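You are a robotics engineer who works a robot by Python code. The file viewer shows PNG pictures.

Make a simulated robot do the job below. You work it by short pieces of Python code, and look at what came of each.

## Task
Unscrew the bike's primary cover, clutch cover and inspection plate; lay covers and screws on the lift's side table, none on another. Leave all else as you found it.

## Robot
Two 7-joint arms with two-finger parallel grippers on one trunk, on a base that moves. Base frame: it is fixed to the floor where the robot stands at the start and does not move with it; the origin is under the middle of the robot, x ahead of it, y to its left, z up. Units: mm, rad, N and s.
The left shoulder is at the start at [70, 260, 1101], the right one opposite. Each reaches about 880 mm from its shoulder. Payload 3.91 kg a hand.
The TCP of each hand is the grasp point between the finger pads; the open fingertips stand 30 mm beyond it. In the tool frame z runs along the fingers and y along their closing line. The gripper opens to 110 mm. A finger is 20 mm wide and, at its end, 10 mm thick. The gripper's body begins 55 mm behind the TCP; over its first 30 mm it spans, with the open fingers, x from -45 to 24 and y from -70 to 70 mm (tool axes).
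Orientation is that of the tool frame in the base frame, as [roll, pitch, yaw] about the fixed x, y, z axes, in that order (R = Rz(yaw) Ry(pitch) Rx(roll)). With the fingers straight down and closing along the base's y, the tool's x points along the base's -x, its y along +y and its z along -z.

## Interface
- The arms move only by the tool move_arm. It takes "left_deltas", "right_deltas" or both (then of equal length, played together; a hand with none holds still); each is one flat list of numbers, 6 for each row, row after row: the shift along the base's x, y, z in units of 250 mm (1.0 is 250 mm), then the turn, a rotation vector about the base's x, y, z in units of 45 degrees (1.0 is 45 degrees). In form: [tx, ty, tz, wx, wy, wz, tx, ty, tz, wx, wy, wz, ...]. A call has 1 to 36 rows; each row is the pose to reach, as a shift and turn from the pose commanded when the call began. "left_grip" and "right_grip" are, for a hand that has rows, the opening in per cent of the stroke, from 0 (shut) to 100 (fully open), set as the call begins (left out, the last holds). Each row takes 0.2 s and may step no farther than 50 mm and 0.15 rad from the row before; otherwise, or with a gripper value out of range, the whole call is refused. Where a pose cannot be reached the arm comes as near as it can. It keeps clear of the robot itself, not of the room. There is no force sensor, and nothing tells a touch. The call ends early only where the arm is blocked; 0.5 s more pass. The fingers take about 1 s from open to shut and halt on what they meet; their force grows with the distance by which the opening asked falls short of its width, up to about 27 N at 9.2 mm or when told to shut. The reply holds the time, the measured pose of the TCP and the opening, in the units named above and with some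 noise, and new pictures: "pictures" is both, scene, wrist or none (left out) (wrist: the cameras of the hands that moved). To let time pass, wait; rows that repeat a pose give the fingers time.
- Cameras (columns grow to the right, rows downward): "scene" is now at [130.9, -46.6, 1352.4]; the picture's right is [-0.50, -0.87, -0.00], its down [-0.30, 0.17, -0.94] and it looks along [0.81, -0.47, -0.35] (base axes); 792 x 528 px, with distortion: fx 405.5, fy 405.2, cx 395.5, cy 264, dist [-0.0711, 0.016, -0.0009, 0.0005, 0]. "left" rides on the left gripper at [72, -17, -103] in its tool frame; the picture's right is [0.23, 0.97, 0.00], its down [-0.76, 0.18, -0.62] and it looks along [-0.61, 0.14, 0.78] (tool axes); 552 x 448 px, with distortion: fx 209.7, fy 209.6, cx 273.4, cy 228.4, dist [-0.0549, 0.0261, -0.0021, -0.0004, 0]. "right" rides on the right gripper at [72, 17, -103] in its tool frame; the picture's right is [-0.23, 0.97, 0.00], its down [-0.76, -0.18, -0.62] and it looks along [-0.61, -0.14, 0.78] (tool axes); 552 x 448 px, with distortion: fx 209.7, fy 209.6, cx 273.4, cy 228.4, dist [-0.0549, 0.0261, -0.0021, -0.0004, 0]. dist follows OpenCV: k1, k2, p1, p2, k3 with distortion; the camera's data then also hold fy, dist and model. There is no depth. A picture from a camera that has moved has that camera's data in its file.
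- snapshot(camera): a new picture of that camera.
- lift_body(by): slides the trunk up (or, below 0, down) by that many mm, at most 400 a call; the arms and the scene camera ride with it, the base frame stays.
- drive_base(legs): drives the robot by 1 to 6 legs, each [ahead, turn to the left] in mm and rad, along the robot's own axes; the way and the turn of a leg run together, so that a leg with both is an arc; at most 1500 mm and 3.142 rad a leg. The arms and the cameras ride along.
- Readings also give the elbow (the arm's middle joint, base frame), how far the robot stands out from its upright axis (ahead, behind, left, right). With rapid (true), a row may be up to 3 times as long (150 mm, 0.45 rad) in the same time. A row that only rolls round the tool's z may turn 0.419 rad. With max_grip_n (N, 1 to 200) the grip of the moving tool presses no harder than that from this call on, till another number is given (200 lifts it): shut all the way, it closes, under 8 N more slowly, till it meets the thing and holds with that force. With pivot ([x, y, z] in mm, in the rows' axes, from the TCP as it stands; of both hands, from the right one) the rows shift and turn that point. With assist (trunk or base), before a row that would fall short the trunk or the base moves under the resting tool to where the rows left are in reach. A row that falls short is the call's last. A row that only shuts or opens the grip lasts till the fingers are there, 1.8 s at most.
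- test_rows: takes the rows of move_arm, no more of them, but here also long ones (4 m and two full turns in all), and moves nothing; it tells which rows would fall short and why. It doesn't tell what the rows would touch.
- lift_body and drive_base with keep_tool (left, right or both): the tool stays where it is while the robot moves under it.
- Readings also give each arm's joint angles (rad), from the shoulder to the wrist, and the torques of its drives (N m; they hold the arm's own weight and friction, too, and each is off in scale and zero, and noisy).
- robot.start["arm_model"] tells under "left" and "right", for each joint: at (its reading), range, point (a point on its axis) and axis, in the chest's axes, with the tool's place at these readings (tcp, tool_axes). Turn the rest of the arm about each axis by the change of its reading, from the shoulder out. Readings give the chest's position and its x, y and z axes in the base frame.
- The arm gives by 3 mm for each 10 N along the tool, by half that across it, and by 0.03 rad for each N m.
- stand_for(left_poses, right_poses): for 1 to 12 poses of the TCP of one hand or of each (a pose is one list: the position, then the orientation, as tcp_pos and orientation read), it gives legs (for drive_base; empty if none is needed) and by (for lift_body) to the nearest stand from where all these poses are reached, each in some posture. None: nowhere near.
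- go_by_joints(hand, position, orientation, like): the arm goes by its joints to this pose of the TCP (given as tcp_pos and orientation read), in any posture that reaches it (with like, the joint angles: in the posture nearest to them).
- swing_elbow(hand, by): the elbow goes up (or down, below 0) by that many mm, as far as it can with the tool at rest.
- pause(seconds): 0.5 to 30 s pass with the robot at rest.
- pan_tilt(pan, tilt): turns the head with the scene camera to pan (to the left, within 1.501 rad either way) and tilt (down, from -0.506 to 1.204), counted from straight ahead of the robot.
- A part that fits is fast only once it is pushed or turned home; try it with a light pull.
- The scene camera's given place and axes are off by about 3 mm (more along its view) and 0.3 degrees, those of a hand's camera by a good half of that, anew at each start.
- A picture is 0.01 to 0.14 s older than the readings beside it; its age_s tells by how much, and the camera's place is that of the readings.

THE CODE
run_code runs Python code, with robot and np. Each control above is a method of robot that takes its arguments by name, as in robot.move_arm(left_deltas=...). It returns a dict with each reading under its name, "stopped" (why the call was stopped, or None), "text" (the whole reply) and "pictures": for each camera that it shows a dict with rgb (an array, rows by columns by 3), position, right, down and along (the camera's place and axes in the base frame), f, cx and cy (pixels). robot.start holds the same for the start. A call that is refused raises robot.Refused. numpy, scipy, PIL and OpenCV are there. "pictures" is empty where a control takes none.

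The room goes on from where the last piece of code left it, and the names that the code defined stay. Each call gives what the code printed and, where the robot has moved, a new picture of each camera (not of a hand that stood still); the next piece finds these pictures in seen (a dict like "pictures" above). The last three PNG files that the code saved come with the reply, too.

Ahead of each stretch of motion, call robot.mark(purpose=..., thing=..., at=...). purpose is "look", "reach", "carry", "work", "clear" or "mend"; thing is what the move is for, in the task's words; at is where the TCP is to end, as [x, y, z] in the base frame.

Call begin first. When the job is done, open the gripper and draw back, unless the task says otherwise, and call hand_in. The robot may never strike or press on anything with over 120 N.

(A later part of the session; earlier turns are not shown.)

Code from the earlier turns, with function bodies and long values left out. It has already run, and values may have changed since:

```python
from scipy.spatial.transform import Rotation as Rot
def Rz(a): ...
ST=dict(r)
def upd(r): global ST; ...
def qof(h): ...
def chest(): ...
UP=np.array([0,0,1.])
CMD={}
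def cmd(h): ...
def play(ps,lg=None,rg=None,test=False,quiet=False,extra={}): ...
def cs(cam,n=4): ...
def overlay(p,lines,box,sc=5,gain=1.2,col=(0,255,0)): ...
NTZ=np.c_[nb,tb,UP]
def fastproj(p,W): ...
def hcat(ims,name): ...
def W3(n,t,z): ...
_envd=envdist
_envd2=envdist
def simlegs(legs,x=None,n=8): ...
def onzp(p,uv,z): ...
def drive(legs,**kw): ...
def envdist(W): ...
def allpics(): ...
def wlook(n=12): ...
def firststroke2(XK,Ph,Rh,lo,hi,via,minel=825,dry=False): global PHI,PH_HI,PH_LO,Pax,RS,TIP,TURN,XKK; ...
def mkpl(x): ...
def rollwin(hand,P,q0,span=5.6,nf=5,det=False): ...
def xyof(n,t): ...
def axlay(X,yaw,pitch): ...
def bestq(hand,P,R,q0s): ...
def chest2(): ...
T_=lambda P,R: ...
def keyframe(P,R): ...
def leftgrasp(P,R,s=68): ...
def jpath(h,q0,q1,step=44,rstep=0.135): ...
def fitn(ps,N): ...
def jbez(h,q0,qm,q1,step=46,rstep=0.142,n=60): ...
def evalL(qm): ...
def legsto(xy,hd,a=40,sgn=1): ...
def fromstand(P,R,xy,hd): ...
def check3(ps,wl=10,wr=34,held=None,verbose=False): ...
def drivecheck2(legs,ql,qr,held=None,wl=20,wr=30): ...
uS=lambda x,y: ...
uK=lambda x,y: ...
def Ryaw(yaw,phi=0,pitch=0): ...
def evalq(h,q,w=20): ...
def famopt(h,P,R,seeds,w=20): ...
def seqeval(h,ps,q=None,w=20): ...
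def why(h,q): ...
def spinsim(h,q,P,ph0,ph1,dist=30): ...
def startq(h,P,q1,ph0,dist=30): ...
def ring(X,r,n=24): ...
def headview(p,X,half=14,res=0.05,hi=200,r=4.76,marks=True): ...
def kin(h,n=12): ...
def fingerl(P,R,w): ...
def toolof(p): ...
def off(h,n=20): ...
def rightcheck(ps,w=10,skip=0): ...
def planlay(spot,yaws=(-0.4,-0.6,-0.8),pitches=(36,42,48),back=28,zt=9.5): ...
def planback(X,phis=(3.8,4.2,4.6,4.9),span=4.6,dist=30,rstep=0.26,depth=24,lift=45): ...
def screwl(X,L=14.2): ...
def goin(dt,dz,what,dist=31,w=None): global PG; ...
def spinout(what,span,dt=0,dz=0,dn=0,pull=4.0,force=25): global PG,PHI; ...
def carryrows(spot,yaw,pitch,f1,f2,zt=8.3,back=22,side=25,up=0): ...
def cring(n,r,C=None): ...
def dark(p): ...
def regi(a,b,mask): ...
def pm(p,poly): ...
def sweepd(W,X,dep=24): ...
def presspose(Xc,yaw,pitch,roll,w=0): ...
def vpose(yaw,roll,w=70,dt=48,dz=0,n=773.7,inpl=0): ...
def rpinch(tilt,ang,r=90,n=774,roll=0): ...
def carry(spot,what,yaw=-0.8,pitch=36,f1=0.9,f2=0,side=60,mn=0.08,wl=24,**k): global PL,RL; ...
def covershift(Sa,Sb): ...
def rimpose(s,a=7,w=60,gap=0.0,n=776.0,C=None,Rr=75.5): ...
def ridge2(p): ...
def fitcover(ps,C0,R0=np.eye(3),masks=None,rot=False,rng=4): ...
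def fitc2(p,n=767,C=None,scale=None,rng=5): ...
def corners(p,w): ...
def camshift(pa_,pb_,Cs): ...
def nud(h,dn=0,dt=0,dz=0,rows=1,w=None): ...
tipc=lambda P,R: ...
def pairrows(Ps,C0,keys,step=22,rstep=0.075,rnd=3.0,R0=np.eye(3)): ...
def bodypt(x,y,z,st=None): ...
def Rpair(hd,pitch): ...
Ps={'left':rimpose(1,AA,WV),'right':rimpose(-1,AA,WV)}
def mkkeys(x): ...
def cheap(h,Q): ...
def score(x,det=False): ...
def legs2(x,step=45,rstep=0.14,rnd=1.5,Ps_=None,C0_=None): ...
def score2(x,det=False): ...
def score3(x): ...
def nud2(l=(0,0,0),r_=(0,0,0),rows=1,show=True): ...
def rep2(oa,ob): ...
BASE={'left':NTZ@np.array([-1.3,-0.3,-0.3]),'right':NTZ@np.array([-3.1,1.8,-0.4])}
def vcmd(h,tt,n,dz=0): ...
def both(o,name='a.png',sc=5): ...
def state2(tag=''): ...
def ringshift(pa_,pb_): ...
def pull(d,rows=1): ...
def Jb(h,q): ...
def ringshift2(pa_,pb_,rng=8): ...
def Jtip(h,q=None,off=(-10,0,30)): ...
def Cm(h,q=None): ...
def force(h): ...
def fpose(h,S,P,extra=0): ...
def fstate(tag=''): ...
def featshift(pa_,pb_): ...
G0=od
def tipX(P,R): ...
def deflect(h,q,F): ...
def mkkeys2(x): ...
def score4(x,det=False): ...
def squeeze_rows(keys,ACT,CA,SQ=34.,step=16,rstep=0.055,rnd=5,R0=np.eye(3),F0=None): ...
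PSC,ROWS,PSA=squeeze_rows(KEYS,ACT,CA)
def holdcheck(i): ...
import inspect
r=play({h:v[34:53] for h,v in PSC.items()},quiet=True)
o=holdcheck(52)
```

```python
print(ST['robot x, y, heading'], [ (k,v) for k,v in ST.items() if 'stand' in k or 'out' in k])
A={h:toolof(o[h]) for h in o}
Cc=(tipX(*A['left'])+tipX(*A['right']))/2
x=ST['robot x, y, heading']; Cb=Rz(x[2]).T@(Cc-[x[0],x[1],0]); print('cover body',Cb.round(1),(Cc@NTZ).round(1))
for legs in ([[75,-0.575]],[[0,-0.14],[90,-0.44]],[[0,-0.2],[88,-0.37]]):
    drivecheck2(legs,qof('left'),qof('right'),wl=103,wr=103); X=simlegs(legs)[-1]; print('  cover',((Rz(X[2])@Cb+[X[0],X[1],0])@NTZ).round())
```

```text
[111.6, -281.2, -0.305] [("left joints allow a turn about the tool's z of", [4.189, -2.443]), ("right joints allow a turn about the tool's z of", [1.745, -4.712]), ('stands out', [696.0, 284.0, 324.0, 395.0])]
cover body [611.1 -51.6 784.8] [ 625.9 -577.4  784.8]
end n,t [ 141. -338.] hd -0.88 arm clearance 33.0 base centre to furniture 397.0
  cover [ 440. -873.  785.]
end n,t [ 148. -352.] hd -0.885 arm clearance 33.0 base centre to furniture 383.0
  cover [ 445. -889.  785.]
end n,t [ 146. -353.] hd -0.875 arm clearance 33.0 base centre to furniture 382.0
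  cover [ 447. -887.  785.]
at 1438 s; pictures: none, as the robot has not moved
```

```python
legs=[[20,-0.25],[63,-0.33]]
drivecheck2(legs,qof('left'),qof('right'),wl=103,wr=103); X=simlegs(legs)[-1]; Ct=(Rz(X[2])@Cb+[X[0],X[1],0]); print('  cover',(Ct@NTZ).round())
robot.mark(purpose='carry',thing='clutch cover',at=[float(Ct[0]),float(Ct[1]),752.])
r=drive(legs)
o={h:cs(h,6) for h in Ps}; A={h:toolof(o[h]) for h in o}; both(o)
print('ring',{h[0]:ringshift(G0[h],o[h]).tolist() for h in o},'w',ST['left_gripper_width'],ST['right_gripper_width'])
for h in A:
    print(h,(tipX(*A[h])@NTZ).round(1),'z axis',(A[h][1][:,2]@NTZ).round(3),'y',(A[h][1][:,1]@NTZ).round(3))
    print(np.round([(A[h][0]+A[h][1]@np.array([x,y,30.]))@NTZ for x in(-10,10) for y in(-61.5,-51.5,51.5,61.5)],1))
print('F',{h:(force(h)@NTZ).round(1) for h in o})
```

```text
end n,t [ 144. -346.] hd -0.885 arm clearance 33.0 base centre to furniture 389.0
  cover [ 440. -883.  785.]
base [ 144. -345.] -0.877
left t 1445.6 pos [ 586.  -805.4  810.6] err [13.5  3.6 -4.5] rot err [ 0.021 -0.037  0.008] w 102.3 q [ 1.62 -0.14 -1.97  0.8  -1.22  0.39  0.73]
right t 1445.6 pos [ 466.2 -863.   812.5] err [-16.8  -8.   -5.5] rot err [-0.028  0.054 -0.007] w 103.0 q [ 1.67  0.23 -1.9   1.35 -1.21  0.17  1.37]
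ring {'l': [-0.0, 0.35], 'r': [1.23, 0.84]} w 102.3 103.0
left [ 491.2 -862.1  783.7] z axis [-0.101 -0.044 -0.994] y [ 0.323 -0.946  0.009]
[[ 471.3 -803.9  783.1]
 [ 474.6 -813.4  783.2]
 [ 507.9 -910.8  784.2]
 [ 511.1 -920.3  784.3]
 [ 490.2 -797.5  780.9]
 [ 493.4 -807.   781. ]
 [ 526.7 -904.4  782. ]
 [ 529.9 -913.9  782.1]]
right [ 390.  -899.6  785.8] z axis [ 0.074  0.024 -0.997] y [-0.351  0.936 -0.003]
[[ 411.6 -957.2  786. ]
 [ 408.1 -947.8  786. ]
 [ 371.9 -851.4  785.7]
 [ 368.4 -842.   785.6]
 [ 392.9 -964.2  784.5]
 [ 389.4 -954.8  784.5]
 [ 353.3 -858.4  784.1]
 [ 349.7 -849.   784.1]]
F {'left': array([-30.7, -11.9,   5.2]), 'right': array([35.7, 18.8, -0.5])}
at 1446 s; pictures: scene, right, left, a.png
```

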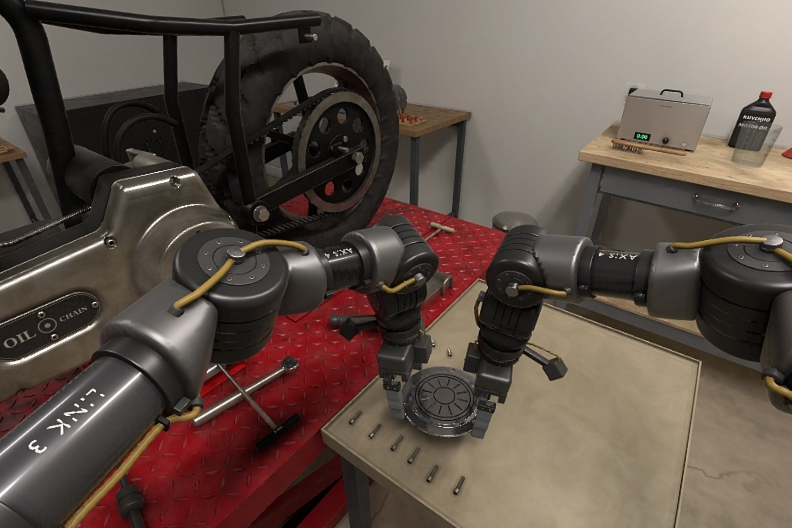

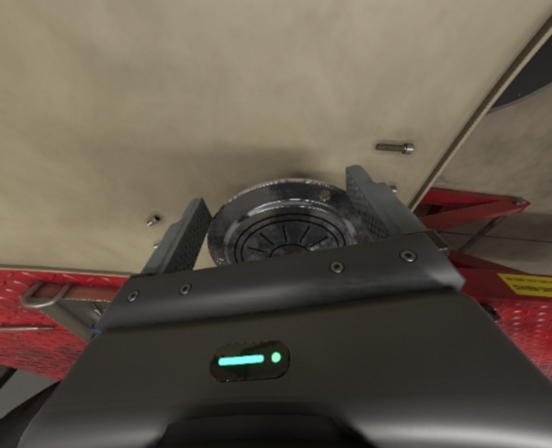

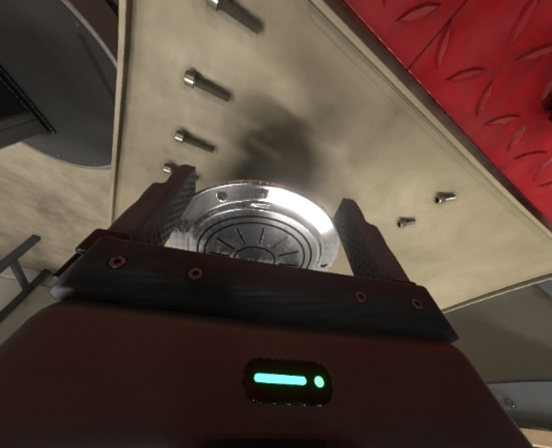

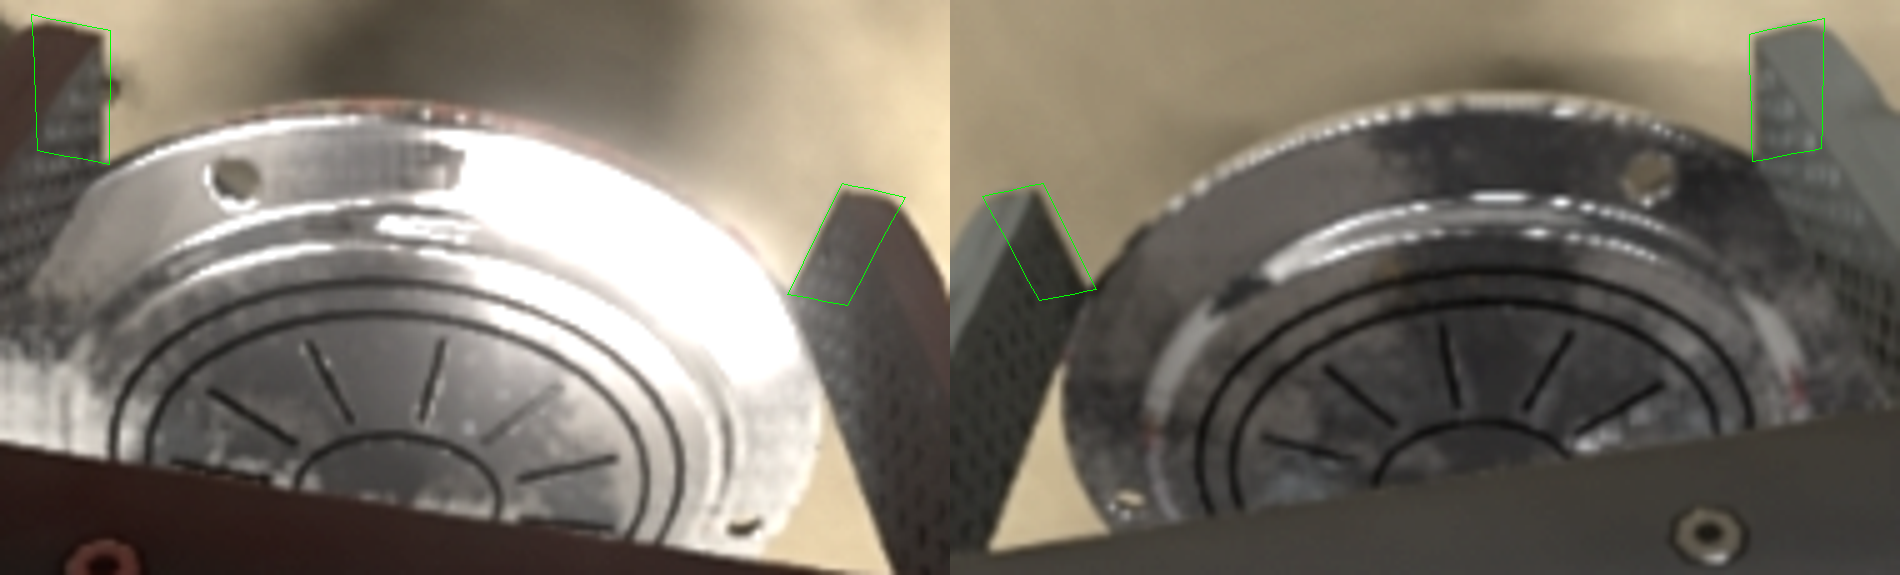

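```python
for px in ((186,77),(232,99),(178,134),(213,150)): print((onzp(o['left'],px,724)@NTZ).round())
ACT={h:toolof(o[h]) for h in o}; CA=(tipX(*ACT['left'])+tipX(*ACT['right']))/2
u=tipX(*ACT['left'])-tipX(*ACT['right']); u/=np.linalg.norm(u); axl=np.cross(u,UP); axl/=np.linalg.norm(axl)
Rt=Rot.from_rotvec(axl*0.025).as_matrix(); print('tilt check',((Rt@u-u)*55).round(2))
keys=[(CA+W3(0,-15,-40)-W3(0,0,0),Rt),(CA+W3(0,-16,-63.5)-W3(0,0,0),Rt)]
PSC,ROWS,PSA=squeeze_rows(keys,ACT,CA,SQ=33.,step=12)
m=check3(PSC,wl=100,wr=100); r=play(PSC,test=True)
for h in PSA: print(h,[np.round((PSA[h][-1][0]+PSA[h][-1][1]@np.array([x,y,30.]))@NTZ,1).tolist() for x in(-10,10) for y in(-61.5,61.5)],'first step',(PSC[h][0][0]-cmd(h)[0]).round(1),'last',(PSC[h][-1][0]-cmd(h)[0]).round(1))
```

```text
[[ 520. -775.  724.]]
[[ 524. -809.  724.]]
[[ 476. -780.  724.]]
[[ 478. -811.  724.]]
tilt check [0.01 0.   1.37]
rows 6 {'arms': 9.0, 'envL': -8.0, 'envR': -6.0, 'forearms': 151.0, 'furn': 145.0, 'mgL': 0.1, 'mgR': 0.31} qL [ 1.5  -0.3  -2.16  0.49 -1.11  0.55  0.67] qR [ 1.55  0.21 -1.93  1.21 -1.06  0.15  1.26]
every row is in reach
left [[471.4, -819.9, 721.0], [511.1, -936.3, 722.1], [490.2, -813.5, 719.3], [529.9, -929.9, 720.4]] first step [ 0.1 -3.5 -9.4] last [  0.  -15.2 -62.9]
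right [[411.6, -973.2, 721.2], [368.4, -858.0, 720.8], [393.0, -980.2, 719.1], [349.8, -865.0, 718.7]] first step [ 0.4 -3.7 -9.9] last [  2.1 -16.  -64.4]
at 1446 s; pictures: scene
```

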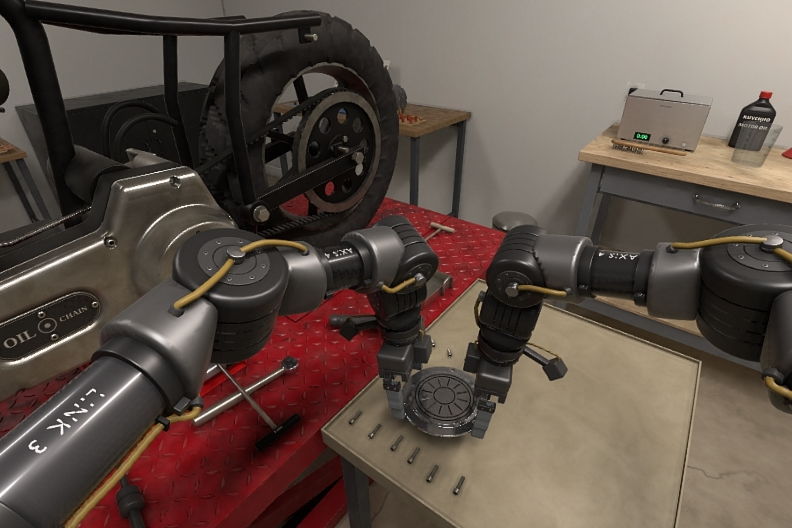

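```python
keys=[(CA+W3(0,-31,-18.5)-W3(0,0,0),Rt)]
PSC,ROWS,PSA=squeeze_rows(keys,ACT,CA,SQ=33.,step=12)
m=check3(PSC,wl=100,wr=100); r=play(PSC,test=True)
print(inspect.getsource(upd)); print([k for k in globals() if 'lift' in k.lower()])
if 'every row' in r['text'] and m[5]>0.1:
    robot.mark(purpose='carry',thing='clutch cover',at=[float(v) for v in W3(440,-912,752)])
    play(PSC,quiet=True)
    z0=chest()[0][2]; r=upd(robot.lift_body(by=-45.)); dz=chest()[0][2]-z0; print('dz',dz,r['stopped'])
    for h in CMD:
        if h!='x': CMD[h]=(CMD[h][0]+UP*dz,CMD[h][1])
    o={h:cs(h,6) for h in Ps}; A={h:toolof(o[h]) for h in o}; both(o)
    print('ring',{h[0]:ringshift(G0[h],o[h]).tolist() for h in o},'w',ST['left_gripper_width'],ST['right_gripper_width'])
    for h in A: print(h,[np.round((A[h][0]+A[h][1]@np.array([x,y,30.]))@NTZ,1).tolist() for x in(-10,10) for y in(-61.5,61.5)])
    print('F',{h:(force(h)@NTZ).round(1) for h in o})
```

```text
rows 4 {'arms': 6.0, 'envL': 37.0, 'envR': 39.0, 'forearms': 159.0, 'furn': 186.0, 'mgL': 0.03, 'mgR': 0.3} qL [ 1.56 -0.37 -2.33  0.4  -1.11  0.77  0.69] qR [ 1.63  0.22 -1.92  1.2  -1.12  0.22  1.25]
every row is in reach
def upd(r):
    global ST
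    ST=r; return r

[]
at 1446 s; pictures: scene
```

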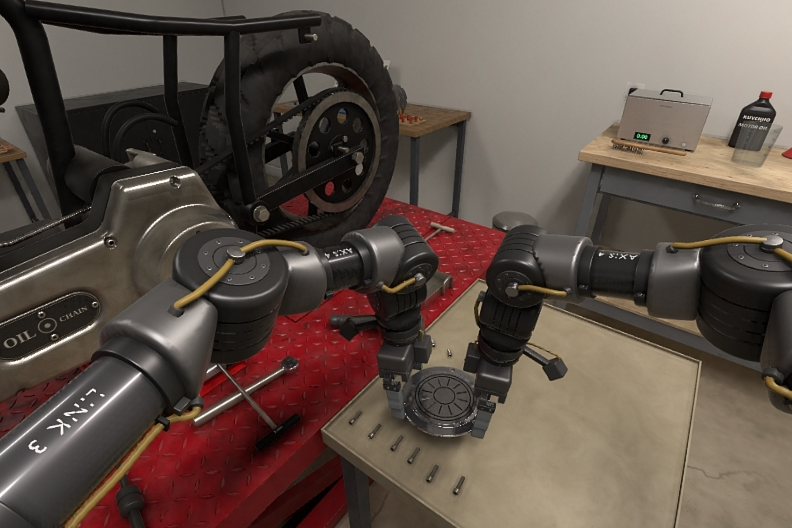

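```python
keys=[(CA+W3(-4,-29,0)-W3(0,0,0),Rt)]
PSC,ROWS,PSA=squeeze_rows(keys,ACT,CA,SQ=33.,step=12)
m=check3(PSC,wl=100,wr=100); r=play(PSC,test=True)
def liftb(by):
    z0=chest()[0][2]; r=upd(robot.lift_body(by=float(by))); dz=chest()[0][2]-z0; print('dz',round(dz,1),r['stopped'])
    for h in('left','right'): CMD[h]=(CMD[h][0]+UP*dz,CMD[h][1])
def tipstate():
    o={h:cs(h,6) for h in('left','right')}; A={h:toolof(o[h]) for h in o}; both(o)
    print('ring',{h[0]:ringshift(G0[h],o[h]).tolist() for h in o},'w',ST['left_gripper_width'],ST['right_gripper_width'])
    for h in A: print(h,[np.round((A[h][0]+A[h][1]@np.array([x,y,30.]))@NTZ,1).tolist() for x in(-10,10) for y in(-61.5,61.5)])
    print('F',{h:(force(h)@NTZ).round(1) for h in o}); return o,A
if 'every row' in r['text'] and m[5]>0.1:
    robot.mark(purpose='carry',thing='clutch cover',at=[float(v) for v in W3(436,-910,752)])
    play(PSC,quiet=True); liftb(-62.5); o,A=tipstate()
```

```text
rows 3 {'arms': 8.0, 'envL': 55.0, 'envR': 57.0, 'forearms': 163.0, 'furn': 202.0, 'mgL': 0.05, 'mgR': 0.3} qL [ 1.6  -0.35 -2.23  0.45 -1.18  0.7   0.66] qR [ 1.66  0.24 -1.9   1.25 -1.15  0.22  1.27]
every row is in reach
at 1446 s; pictures: scene
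```

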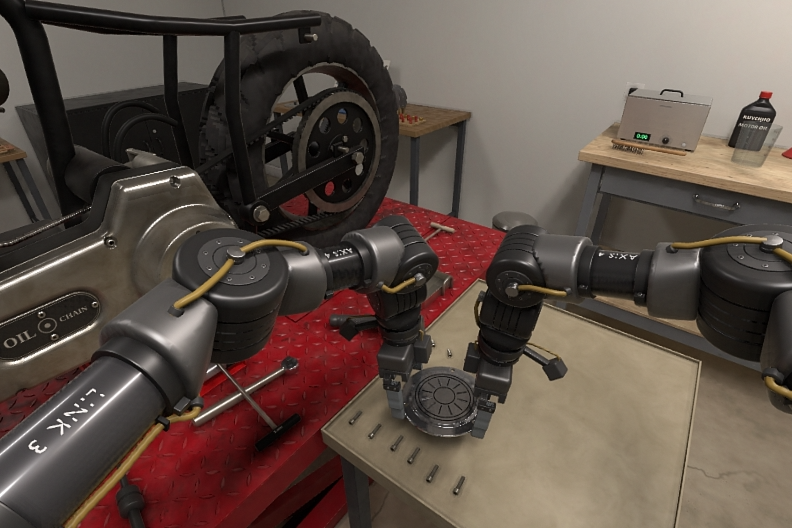

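```python
legs=[[24,-0.035]]
c=drivecheck2(legs,qof('left'),qof('right'),wl=103,wr=103); X=simlegs(legs)[-1]; Ct=(Rz(X[2])@Cb+[X[0],X[1],0]); print('  cover',(Ct@NTZ).round())
if c>25:
    robot.mark(purpose='carry',thing='clutch cover',at=[float(Ct[0]),float(Ct[1]),752.])
    drive(legs); liftb(-58); o,A=tipstate()
    for px in ((186,77),): pass
```

```text
end n,t [ 157. -365.] hd -0.912 arm clearance 50.0 base centre to furniture 370.0
  cover [ 439. -910.  785.]
base [ 156. -363.] -0.915
left t 1446.9 pos [ 583.  -838.1  810.8] err [15.1  2.5 -4.3] rot err [ 0.02  -0.038  0.011] w 102.3 q [ 1.62 -0.14 -1.97  0.8  -1.22  0.39  0.73]
right t 1446.9 pos [ 463.  -891.6  812.6] err [-13.7  -8.5  -5.4] rot err [-0.027  0.056 -0.006] w 103.0 q [ 1.67  0.23 -1.9   1.35 -1.21  0.17  1.37]
dz -61.1 None
ring {'l': [-0.07, 0.28], 'r': [1.21, 0.87]} w 102.3 103.1
left [[469.0, -833.9, 726.8], [504.5, -951.6, 728.5], [488.1, -828.2, 724.7], [523.5, -945.9, 726.3]]
right [[402.6, -985.5, 728.9], [363.5, -868.9, 728.2], [383.6, -991.9, 727.4], [344.6, -875.2, 726.7]]
F {'left': array([-30.9, -12.6,   2.6]), 'right': array([37.1, 17.7, -1.7])}
at 1448 s; pictures: scene, right, left, a.png
```

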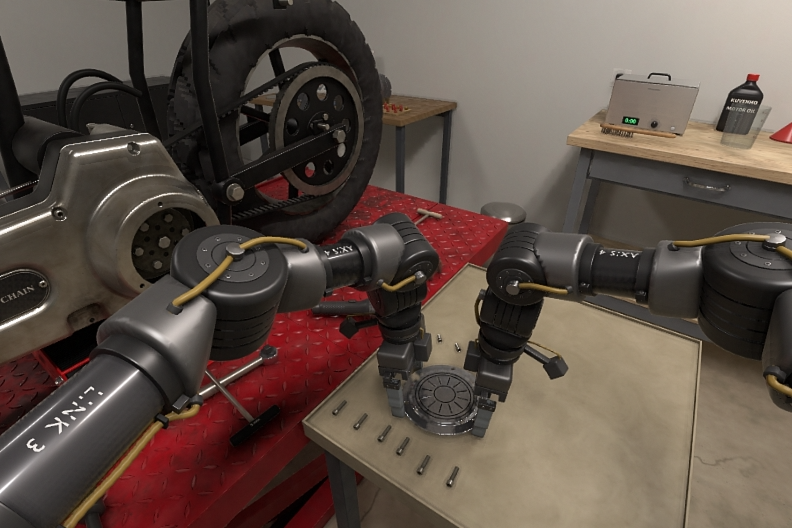

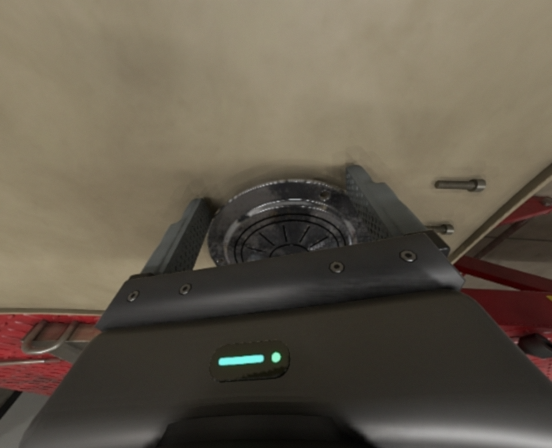

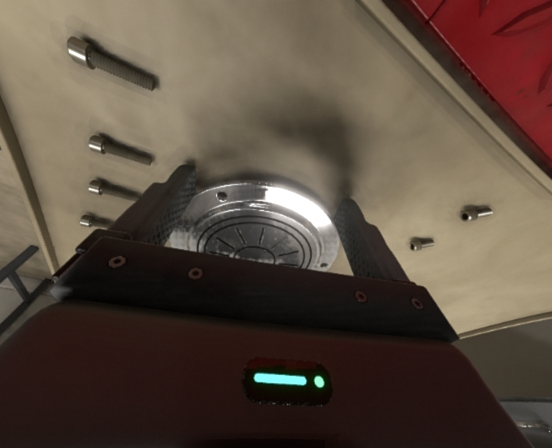

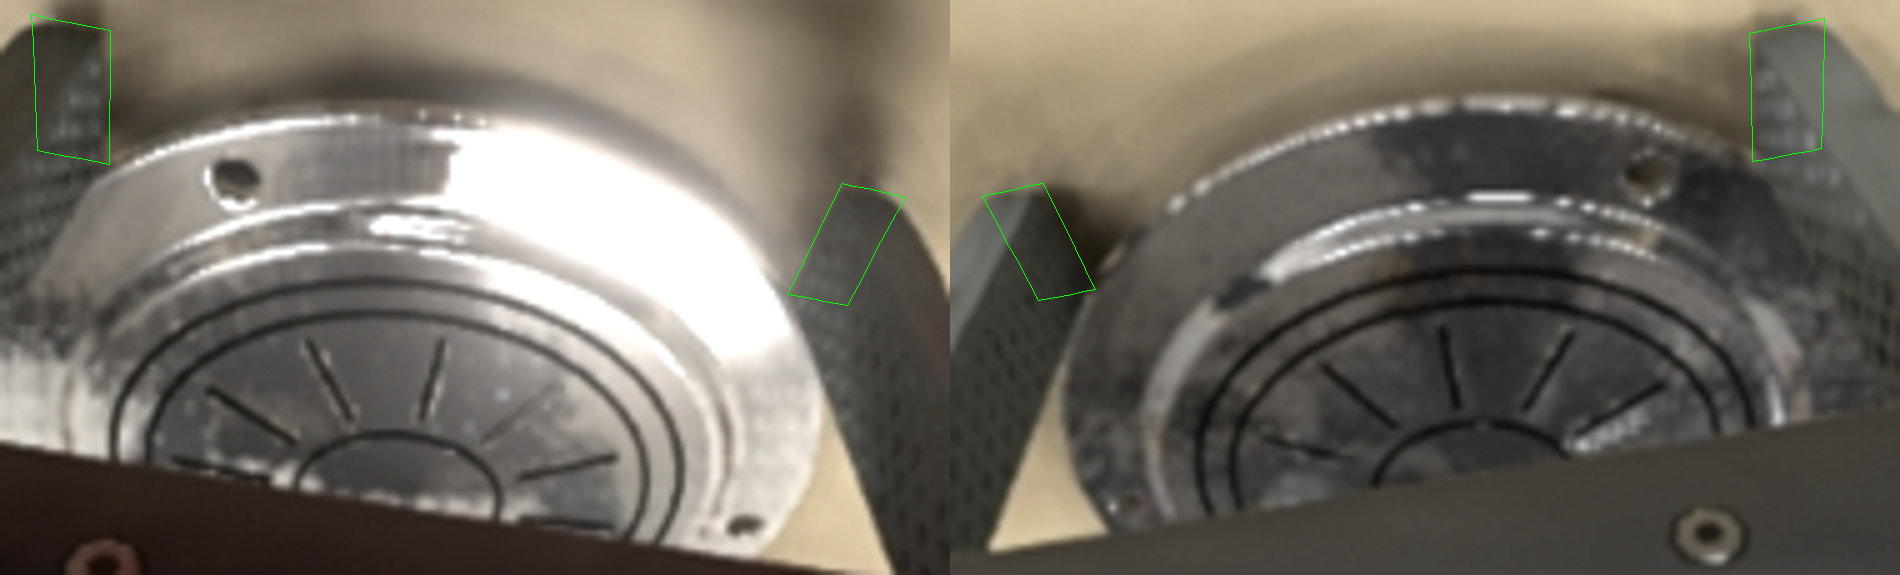

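```python
for h in('left','right'): CMD[h]=(CMD[h][0]+UP*3.1,CMD[h][1])
ps={h:[(cmd(h)[0]-UP*d*f,cmd(h)[1]) for f in(0.6,1)] for h,d in(('left',5.5),('right',7.7))}
play(ps,quiet=True); o,A=tipstate()
```

```text
ring {'l': [0.02, 0.09], 'r': [1.18, 1.0]} w 102.2 103.1
left [[468.2, -834.3, 723.7], [504.1, -952.0, 724.4], [487.2, -828.5, 721.5], [523.2, -946.2, 722.2]]
right [[405.0, -983.1, 723.0], [365.1, -866.8, 723.0], [386.2, -989.6, 721.4], [346.2, -873.3, 721.5]]
F {'left': array([-32. , -10.9,  -1.1]), 'right': array([36.2, 15.8, -6.3])}
at 1449 s; pictures: scene, right, left, a.png
```

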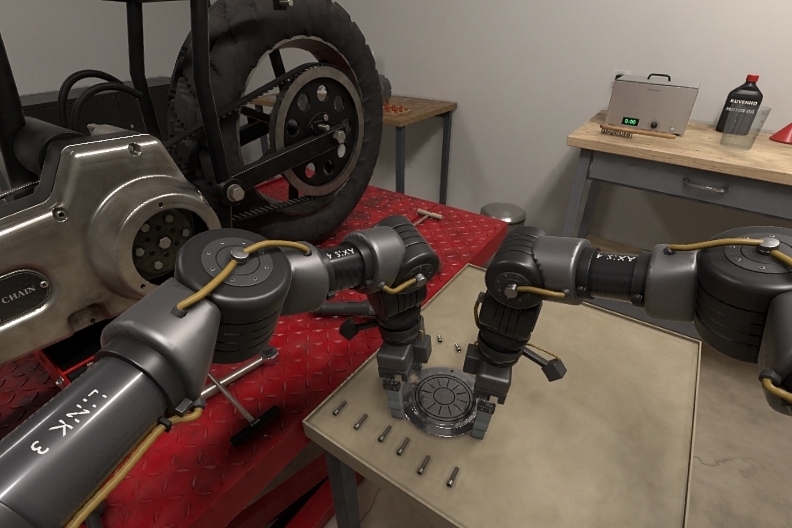

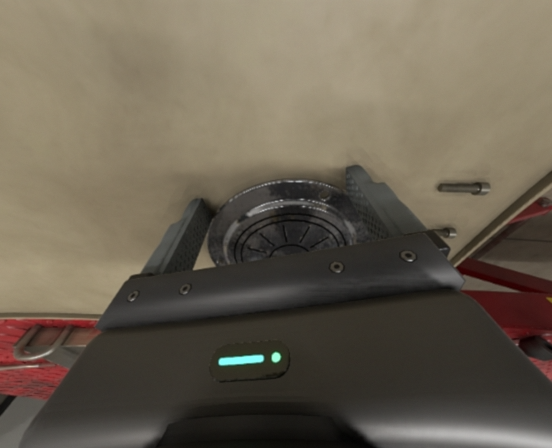

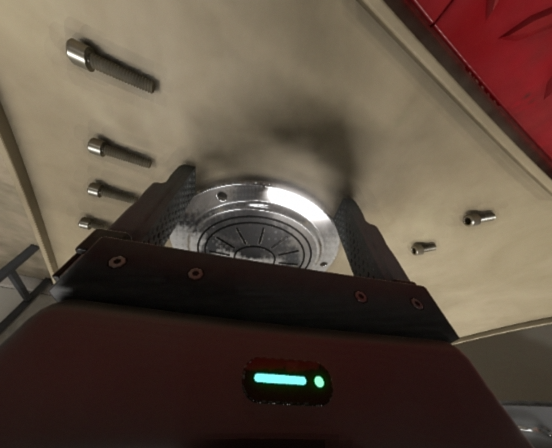

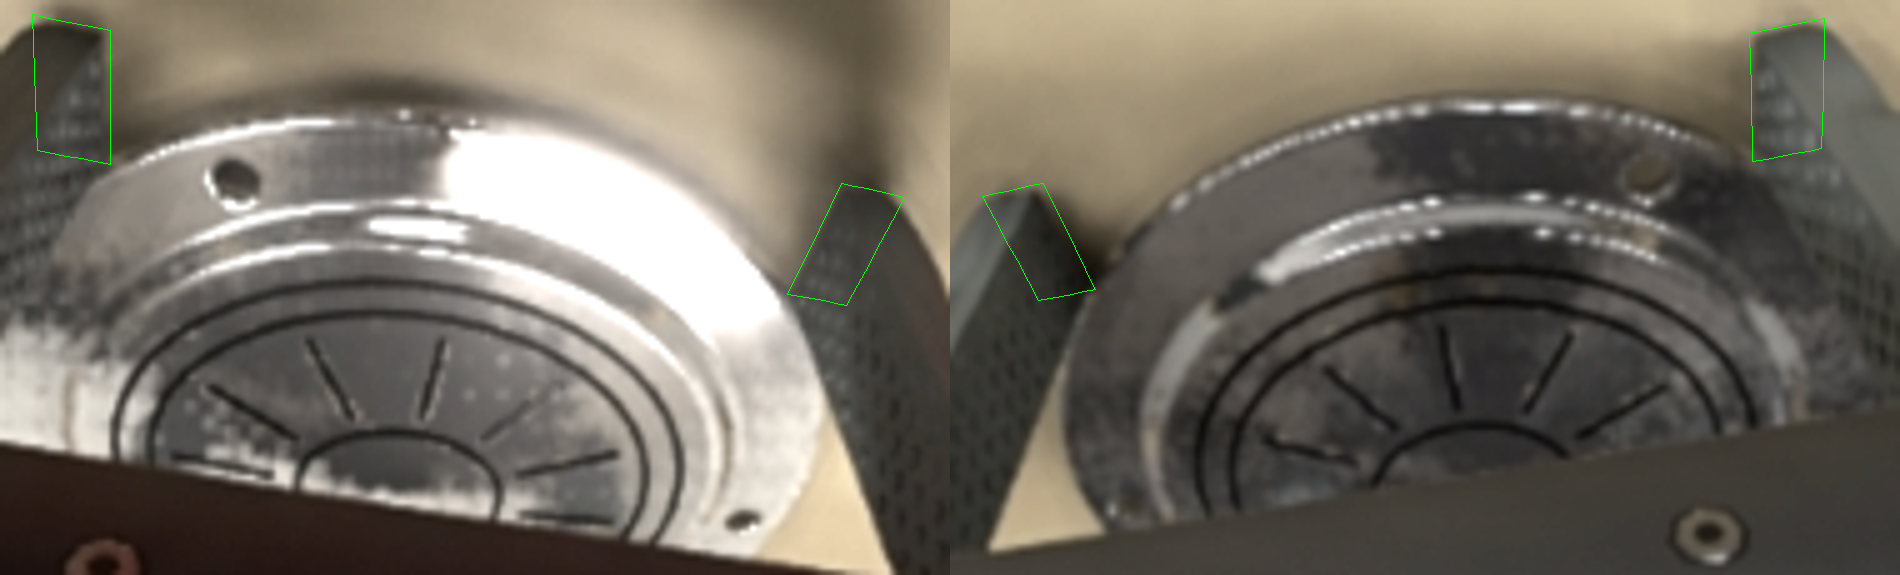

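```python
u=tipX(*A['left'])-tipX(*A['right']); u[2]=0; u/=np.linalg.norm(u)
ps={}
for h,s in(('left',1),('right',-1)):
    P0,R0=cmd(h); P1,R1=A[h][0]-BASE[h]+UP*0.5,A[h][1]; dr=Rot.from_matrix(R1@R0.T).as_rotvec(); L=[]
    for f in(0.3,0.6,0.85): L.append((P0+(P1-P0)*f,Rot.from_rotvec(dr*f).as_matrix()@R0))
    L+=[(P1+s*u*3+UP*0.3,R1),(P1+s*u*9+UP*2,R1),(P1+s*u*14+UP*12,R1),(P1+s*u*17+UP*35,R1),(P1+s*u*19+UP*65,R1)]
    ps[h]=L; print(h,((P1-P0)@NTZ).round(1),dr.round(3))
m=check3(ps,wl=100,wr=100); r=play(ps,test=True)
if 'every row' in r['text']:
    robot.mark(purpose='clear',thing='clutch cover',at=[float(v) for v in ps['right'][-1][0]])
    play(ps)
```

```text
left [16.4  2.9  2. ] [ 0.027 -0.035  0.014]
right [-12.3  -5.6   0.7] [-0.021  0.054 -0.002]
rows 8 {'arms': 17.0, 'envL': -8.0, 'envR': -7.0, 'forearms': 131.0, 'furn': 142.0, 'mgL': 0.16, 'mgR': 0.17} qL [ 1.74 -0.1  -1.94  0.86 -1.31  0.46  0.72] qR [ 1.78  0.28 -1.86  1.42 -1.29  0.25  1.38]
every row is in reach
left t 1452.2 pos [ 601.4 -832.5  816.1] err [ 0.  -3.8 -2.5] rot err [-0.002  0.012  0.001] w 97.8 q [ 1.75 -0.1  -2.01  0.85 -1.25  0.52  0.74]
right t 1452.2 pos [ 444.5 -896.2  815.8] err [-3.1  1.1 -2.2] rot err [ 0.002 -0.     0.006] w 97.3 q [ 1.8   0.28 -1.93  1.44 -1.23  0.28  1.4 ]
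at 1452 s; pictures: scene, right, left
```

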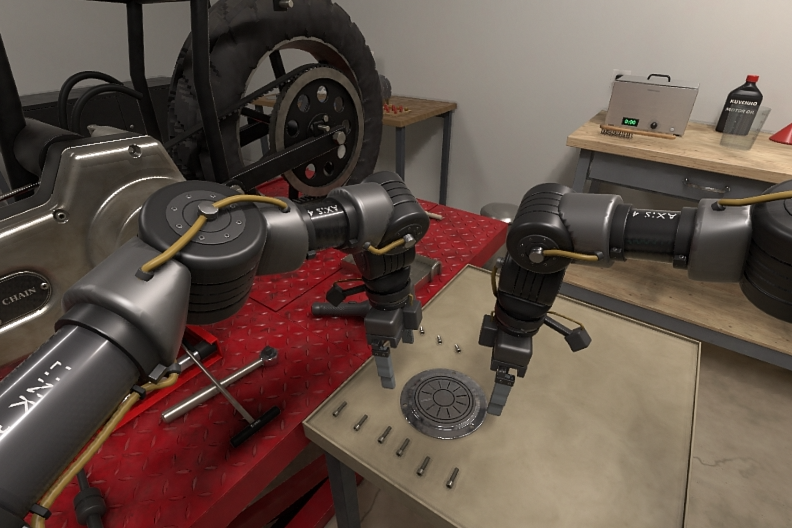

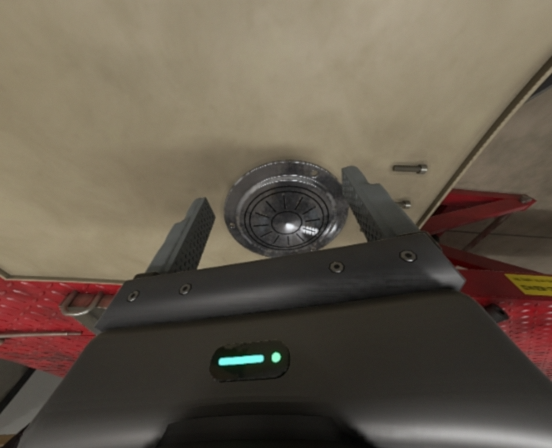

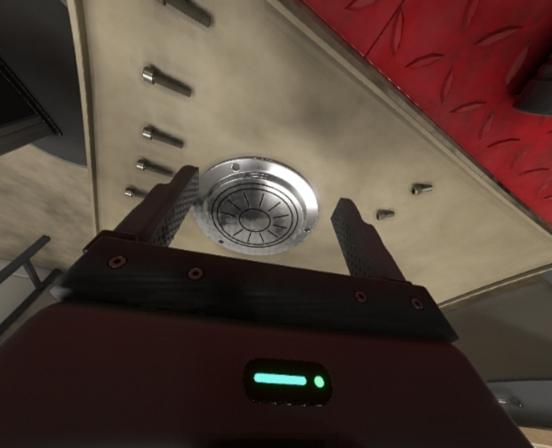

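```python
import linecache,re,types
ks=sorted([k for k in linecache.cache if re.fullmatch(r'code\d+',k)],key=lambda k:int(k[4:])); print(len(ks),ks[:3],ks[-3:])
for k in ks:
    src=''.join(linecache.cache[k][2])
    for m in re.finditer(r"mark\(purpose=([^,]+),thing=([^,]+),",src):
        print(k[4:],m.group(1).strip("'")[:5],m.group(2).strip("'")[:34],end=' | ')
print()
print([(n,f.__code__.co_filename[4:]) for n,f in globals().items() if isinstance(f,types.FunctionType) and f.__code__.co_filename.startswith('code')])
```

```text
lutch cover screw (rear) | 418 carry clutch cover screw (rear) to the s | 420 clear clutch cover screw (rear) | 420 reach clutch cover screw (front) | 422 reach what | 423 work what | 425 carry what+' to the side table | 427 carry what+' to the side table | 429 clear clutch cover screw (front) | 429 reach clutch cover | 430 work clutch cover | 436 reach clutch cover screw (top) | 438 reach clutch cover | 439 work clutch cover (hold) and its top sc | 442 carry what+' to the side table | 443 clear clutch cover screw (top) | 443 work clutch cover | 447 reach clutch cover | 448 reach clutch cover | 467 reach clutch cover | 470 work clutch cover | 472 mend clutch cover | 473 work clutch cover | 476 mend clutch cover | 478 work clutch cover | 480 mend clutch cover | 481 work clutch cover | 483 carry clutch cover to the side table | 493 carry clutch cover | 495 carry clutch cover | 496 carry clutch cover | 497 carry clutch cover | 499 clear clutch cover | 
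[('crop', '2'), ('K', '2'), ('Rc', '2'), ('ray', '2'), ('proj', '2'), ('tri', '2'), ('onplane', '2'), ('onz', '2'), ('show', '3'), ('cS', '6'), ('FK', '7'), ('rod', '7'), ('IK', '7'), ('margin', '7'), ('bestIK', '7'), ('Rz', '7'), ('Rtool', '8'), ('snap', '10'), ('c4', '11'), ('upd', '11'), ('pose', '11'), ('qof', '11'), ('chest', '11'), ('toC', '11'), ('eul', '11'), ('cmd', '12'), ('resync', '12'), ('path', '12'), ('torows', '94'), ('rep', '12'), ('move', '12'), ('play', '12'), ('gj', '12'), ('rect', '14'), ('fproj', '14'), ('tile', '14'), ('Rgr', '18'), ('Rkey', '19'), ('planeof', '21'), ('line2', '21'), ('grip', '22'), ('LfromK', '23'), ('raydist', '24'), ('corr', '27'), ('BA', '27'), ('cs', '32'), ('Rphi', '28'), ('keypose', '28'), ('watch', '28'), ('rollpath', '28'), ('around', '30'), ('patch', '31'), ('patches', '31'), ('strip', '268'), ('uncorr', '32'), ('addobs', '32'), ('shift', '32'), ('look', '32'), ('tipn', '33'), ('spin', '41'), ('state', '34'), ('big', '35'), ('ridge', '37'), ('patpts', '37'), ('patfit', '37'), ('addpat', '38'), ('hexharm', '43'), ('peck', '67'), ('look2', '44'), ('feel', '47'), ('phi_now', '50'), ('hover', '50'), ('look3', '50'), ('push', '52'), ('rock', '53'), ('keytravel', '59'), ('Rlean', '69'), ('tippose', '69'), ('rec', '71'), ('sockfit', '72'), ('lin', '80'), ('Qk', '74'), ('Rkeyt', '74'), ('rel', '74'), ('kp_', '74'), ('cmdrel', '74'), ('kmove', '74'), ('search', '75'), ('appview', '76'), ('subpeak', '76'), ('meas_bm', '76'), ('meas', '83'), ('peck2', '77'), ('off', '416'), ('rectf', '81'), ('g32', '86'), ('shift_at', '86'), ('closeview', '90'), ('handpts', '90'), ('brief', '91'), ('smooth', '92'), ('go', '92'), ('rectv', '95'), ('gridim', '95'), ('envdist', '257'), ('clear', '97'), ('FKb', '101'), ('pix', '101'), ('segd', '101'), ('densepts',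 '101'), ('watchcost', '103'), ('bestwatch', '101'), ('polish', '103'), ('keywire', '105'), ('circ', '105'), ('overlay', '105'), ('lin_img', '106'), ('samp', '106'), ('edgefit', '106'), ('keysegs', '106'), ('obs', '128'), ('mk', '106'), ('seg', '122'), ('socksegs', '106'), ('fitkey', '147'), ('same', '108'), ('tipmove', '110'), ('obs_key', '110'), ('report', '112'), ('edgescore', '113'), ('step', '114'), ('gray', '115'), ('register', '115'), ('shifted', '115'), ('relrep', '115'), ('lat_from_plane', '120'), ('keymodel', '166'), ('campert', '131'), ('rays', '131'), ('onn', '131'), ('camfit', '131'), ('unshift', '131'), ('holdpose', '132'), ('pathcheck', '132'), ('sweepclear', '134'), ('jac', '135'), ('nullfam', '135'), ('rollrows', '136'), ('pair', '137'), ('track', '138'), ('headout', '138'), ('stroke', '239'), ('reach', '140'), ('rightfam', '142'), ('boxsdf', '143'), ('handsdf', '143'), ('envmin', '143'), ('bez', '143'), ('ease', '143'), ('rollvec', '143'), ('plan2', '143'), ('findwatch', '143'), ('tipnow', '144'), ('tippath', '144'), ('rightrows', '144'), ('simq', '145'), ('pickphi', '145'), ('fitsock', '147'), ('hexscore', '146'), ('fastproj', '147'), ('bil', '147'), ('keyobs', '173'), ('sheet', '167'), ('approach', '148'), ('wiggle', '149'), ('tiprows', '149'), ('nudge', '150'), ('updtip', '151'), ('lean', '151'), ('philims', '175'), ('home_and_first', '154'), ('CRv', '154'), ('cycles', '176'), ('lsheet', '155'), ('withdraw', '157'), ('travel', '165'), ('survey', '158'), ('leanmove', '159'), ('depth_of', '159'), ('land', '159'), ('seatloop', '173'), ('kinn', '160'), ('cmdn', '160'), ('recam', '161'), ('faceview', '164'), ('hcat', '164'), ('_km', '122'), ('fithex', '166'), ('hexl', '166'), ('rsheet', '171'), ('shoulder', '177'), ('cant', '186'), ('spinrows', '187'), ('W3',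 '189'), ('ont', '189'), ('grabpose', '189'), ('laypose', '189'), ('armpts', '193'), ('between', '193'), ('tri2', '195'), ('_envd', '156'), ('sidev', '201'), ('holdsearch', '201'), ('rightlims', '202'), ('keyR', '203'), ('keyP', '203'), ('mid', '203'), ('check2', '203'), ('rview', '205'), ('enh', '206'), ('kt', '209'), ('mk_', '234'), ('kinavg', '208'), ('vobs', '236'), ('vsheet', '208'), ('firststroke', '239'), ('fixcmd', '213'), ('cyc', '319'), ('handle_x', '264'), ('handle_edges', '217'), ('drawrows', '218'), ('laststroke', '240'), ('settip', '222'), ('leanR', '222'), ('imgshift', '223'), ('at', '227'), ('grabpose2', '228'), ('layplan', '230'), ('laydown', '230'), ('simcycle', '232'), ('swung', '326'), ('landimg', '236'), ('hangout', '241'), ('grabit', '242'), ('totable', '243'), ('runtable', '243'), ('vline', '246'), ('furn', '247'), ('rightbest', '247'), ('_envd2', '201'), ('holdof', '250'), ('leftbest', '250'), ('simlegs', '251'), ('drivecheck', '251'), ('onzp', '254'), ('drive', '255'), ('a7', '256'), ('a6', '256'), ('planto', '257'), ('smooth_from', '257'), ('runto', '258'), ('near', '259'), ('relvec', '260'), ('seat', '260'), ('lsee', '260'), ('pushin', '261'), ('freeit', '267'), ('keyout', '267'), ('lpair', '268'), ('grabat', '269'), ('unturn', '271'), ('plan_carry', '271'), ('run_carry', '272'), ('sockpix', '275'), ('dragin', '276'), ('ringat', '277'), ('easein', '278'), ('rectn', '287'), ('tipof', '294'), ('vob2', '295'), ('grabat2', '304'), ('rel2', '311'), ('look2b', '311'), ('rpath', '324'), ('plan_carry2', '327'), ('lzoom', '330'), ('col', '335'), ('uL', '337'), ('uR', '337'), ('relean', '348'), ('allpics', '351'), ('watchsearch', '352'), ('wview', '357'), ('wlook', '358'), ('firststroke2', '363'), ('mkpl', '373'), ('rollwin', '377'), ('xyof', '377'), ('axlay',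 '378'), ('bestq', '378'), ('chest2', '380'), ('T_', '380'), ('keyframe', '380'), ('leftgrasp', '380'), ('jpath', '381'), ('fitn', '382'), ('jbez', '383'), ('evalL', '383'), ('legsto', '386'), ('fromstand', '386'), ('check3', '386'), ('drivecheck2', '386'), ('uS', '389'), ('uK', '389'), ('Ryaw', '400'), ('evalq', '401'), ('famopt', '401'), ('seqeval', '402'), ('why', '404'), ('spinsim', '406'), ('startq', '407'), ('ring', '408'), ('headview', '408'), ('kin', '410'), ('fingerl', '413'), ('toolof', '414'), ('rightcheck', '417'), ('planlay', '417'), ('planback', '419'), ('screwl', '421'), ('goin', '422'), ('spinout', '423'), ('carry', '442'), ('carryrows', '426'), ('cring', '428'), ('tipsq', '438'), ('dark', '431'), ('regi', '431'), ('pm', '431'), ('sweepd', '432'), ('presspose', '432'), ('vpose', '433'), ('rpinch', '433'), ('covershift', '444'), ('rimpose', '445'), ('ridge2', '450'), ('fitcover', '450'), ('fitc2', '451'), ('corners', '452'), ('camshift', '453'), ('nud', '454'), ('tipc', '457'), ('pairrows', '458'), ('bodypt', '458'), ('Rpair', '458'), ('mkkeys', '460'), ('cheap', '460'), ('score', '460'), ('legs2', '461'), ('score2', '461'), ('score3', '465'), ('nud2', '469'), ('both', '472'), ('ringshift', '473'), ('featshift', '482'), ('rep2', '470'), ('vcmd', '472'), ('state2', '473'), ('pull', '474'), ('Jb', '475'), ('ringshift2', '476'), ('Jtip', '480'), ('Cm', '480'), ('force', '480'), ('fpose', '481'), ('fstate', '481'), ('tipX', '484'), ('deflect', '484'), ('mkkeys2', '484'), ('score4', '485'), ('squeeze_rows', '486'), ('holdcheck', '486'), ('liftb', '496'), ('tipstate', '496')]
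at 1452 s; pictures: none, as the robot has not moved
```

```python
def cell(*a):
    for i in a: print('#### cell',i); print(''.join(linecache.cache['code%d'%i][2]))
out=[]
for k in ks:
    if int(k[4:])>410: break
    src=''.join(linecache.cache[k][2])
    for m in re.finditer(r"mark\(purpose=([^,]+),thing=([^,]+),",src):
        out.append('%s %s %s'%(k[4:],m.group(1).strip("'")[:5],m.group(2).strip("'")[:30].replace('primary cover','pc').replace('clutch cover','cc')))
print(' | '.join(out))
```

```text
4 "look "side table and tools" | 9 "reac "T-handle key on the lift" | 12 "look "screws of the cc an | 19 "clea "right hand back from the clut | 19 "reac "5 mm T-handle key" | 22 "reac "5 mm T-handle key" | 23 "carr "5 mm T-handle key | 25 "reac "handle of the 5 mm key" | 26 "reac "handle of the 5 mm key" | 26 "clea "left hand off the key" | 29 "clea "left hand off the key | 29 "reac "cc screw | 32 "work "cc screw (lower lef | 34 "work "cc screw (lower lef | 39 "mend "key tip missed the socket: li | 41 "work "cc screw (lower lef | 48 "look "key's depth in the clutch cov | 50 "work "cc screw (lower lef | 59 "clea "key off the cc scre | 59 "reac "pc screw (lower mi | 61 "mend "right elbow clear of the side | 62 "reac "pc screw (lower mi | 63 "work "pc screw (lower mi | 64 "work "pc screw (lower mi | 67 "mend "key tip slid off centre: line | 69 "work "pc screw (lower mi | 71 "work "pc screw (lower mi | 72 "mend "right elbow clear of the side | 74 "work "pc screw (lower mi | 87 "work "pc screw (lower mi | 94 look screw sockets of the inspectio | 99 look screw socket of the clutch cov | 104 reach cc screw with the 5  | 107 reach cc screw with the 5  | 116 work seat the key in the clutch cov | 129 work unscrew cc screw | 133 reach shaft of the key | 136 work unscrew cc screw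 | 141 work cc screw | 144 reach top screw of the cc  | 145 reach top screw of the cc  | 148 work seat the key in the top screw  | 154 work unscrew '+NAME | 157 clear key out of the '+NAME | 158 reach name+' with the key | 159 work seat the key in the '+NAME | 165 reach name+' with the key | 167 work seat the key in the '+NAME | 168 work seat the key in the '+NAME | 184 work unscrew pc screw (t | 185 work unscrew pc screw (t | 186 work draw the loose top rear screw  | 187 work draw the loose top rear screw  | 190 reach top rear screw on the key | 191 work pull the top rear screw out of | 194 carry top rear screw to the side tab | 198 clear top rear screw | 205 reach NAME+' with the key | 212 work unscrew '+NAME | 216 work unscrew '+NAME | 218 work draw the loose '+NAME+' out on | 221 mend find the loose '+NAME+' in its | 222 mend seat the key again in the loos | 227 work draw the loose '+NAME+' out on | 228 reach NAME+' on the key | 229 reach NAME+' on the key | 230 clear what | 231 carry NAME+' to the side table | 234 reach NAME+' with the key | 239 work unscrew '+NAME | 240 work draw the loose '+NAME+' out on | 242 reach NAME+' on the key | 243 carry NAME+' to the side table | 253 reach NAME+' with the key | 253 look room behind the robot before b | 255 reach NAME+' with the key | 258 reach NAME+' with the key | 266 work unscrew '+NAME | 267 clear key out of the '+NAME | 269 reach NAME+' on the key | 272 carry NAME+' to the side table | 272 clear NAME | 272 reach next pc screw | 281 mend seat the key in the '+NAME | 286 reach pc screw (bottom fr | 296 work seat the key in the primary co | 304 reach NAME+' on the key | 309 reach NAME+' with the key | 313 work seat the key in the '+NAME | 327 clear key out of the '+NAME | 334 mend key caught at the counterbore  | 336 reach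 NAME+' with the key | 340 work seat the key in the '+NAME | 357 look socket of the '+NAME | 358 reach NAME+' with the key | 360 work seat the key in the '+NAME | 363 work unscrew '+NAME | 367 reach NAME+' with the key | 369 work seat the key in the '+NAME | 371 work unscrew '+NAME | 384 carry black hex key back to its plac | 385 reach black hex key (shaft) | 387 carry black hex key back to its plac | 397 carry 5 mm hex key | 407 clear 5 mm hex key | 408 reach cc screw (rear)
at 1452 s; pictures: none, as the robot has not moved
```

```python
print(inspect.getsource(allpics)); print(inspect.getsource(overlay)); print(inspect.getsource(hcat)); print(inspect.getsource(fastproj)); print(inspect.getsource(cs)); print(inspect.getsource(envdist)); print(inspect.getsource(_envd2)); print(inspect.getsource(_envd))
AP=allpics()
print(type(AP),len(AP))
```

```text
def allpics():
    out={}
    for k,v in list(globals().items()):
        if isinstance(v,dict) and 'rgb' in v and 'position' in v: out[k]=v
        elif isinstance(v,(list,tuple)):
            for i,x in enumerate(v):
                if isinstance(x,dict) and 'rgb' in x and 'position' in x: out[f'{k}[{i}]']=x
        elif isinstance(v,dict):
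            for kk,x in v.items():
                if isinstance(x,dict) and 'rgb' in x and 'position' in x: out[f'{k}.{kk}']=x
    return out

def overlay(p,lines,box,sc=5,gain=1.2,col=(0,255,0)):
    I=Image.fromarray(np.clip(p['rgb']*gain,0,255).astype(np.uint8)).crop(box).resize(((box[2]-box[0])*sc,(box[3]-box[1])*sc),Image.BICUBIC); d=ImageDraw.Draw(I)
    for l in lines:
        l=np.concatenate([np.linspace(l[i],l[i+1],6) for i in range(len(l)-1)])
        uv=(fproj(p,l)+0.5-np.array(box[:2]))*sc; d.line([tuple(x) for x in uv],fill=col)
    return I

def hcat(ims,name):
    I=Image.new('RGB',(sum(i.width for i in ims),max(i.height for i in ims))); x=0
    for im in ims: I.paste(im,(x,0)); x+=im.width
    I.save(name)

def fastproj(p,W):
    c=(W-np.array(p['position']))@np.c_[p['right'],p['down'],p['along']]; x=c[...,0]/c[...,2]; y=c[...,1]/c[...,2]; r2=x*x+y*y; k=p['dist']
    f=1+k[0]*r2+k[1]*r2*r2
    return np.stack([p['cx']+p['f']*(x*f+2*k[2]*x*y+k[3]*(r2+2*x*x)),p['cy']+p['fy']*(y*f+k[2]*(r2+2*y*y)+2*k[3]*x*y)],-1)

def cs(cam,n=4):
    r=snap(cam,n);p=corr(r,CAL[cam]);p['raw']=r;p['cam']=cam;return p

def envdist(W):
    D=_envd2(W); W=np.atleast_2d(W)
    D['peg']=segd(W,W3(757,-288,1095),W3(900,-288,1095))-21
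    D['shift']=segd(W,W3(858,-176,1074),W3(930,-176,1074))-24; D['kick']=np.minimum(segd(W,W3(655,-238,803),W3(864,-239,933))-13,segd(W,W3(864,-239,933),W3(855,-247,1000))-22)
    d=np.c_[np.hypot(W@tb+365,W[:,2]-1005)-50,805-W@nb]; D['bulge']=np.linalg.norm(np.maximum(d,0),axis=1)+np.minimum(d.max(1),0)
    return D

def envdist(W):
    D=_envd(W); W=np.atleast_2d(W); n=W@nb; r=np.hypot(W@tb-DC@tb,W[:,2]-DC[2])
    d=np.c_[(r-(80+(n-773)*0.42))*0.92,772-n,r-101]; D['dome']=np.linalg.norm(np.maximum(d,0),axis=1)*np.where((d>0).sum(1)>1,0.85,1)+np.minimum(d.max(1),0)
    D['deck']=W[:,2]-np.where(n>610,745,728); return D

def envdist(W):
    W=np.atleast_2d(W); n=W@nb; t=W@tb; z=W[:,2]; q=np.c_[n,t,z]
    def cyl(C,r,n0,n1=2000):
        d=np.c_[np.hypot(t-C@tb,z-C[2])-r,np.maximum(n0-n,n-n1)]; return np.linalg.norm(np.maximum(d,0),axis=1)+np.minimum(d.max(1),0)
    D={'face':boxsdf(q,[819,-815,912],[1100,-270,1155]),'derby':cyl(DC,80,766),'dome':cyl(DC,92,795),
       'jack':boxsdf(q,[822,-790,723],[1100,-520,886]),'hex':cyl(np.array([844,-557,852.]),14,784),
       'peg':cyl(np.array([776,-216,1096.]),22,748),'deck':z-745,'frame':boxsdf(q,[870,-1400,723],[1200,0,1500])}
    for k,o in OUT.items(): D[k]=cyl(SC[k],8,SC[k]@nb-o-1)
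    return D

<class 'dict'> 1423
at 1452 s; pictures: none, as the robot has not moved
```

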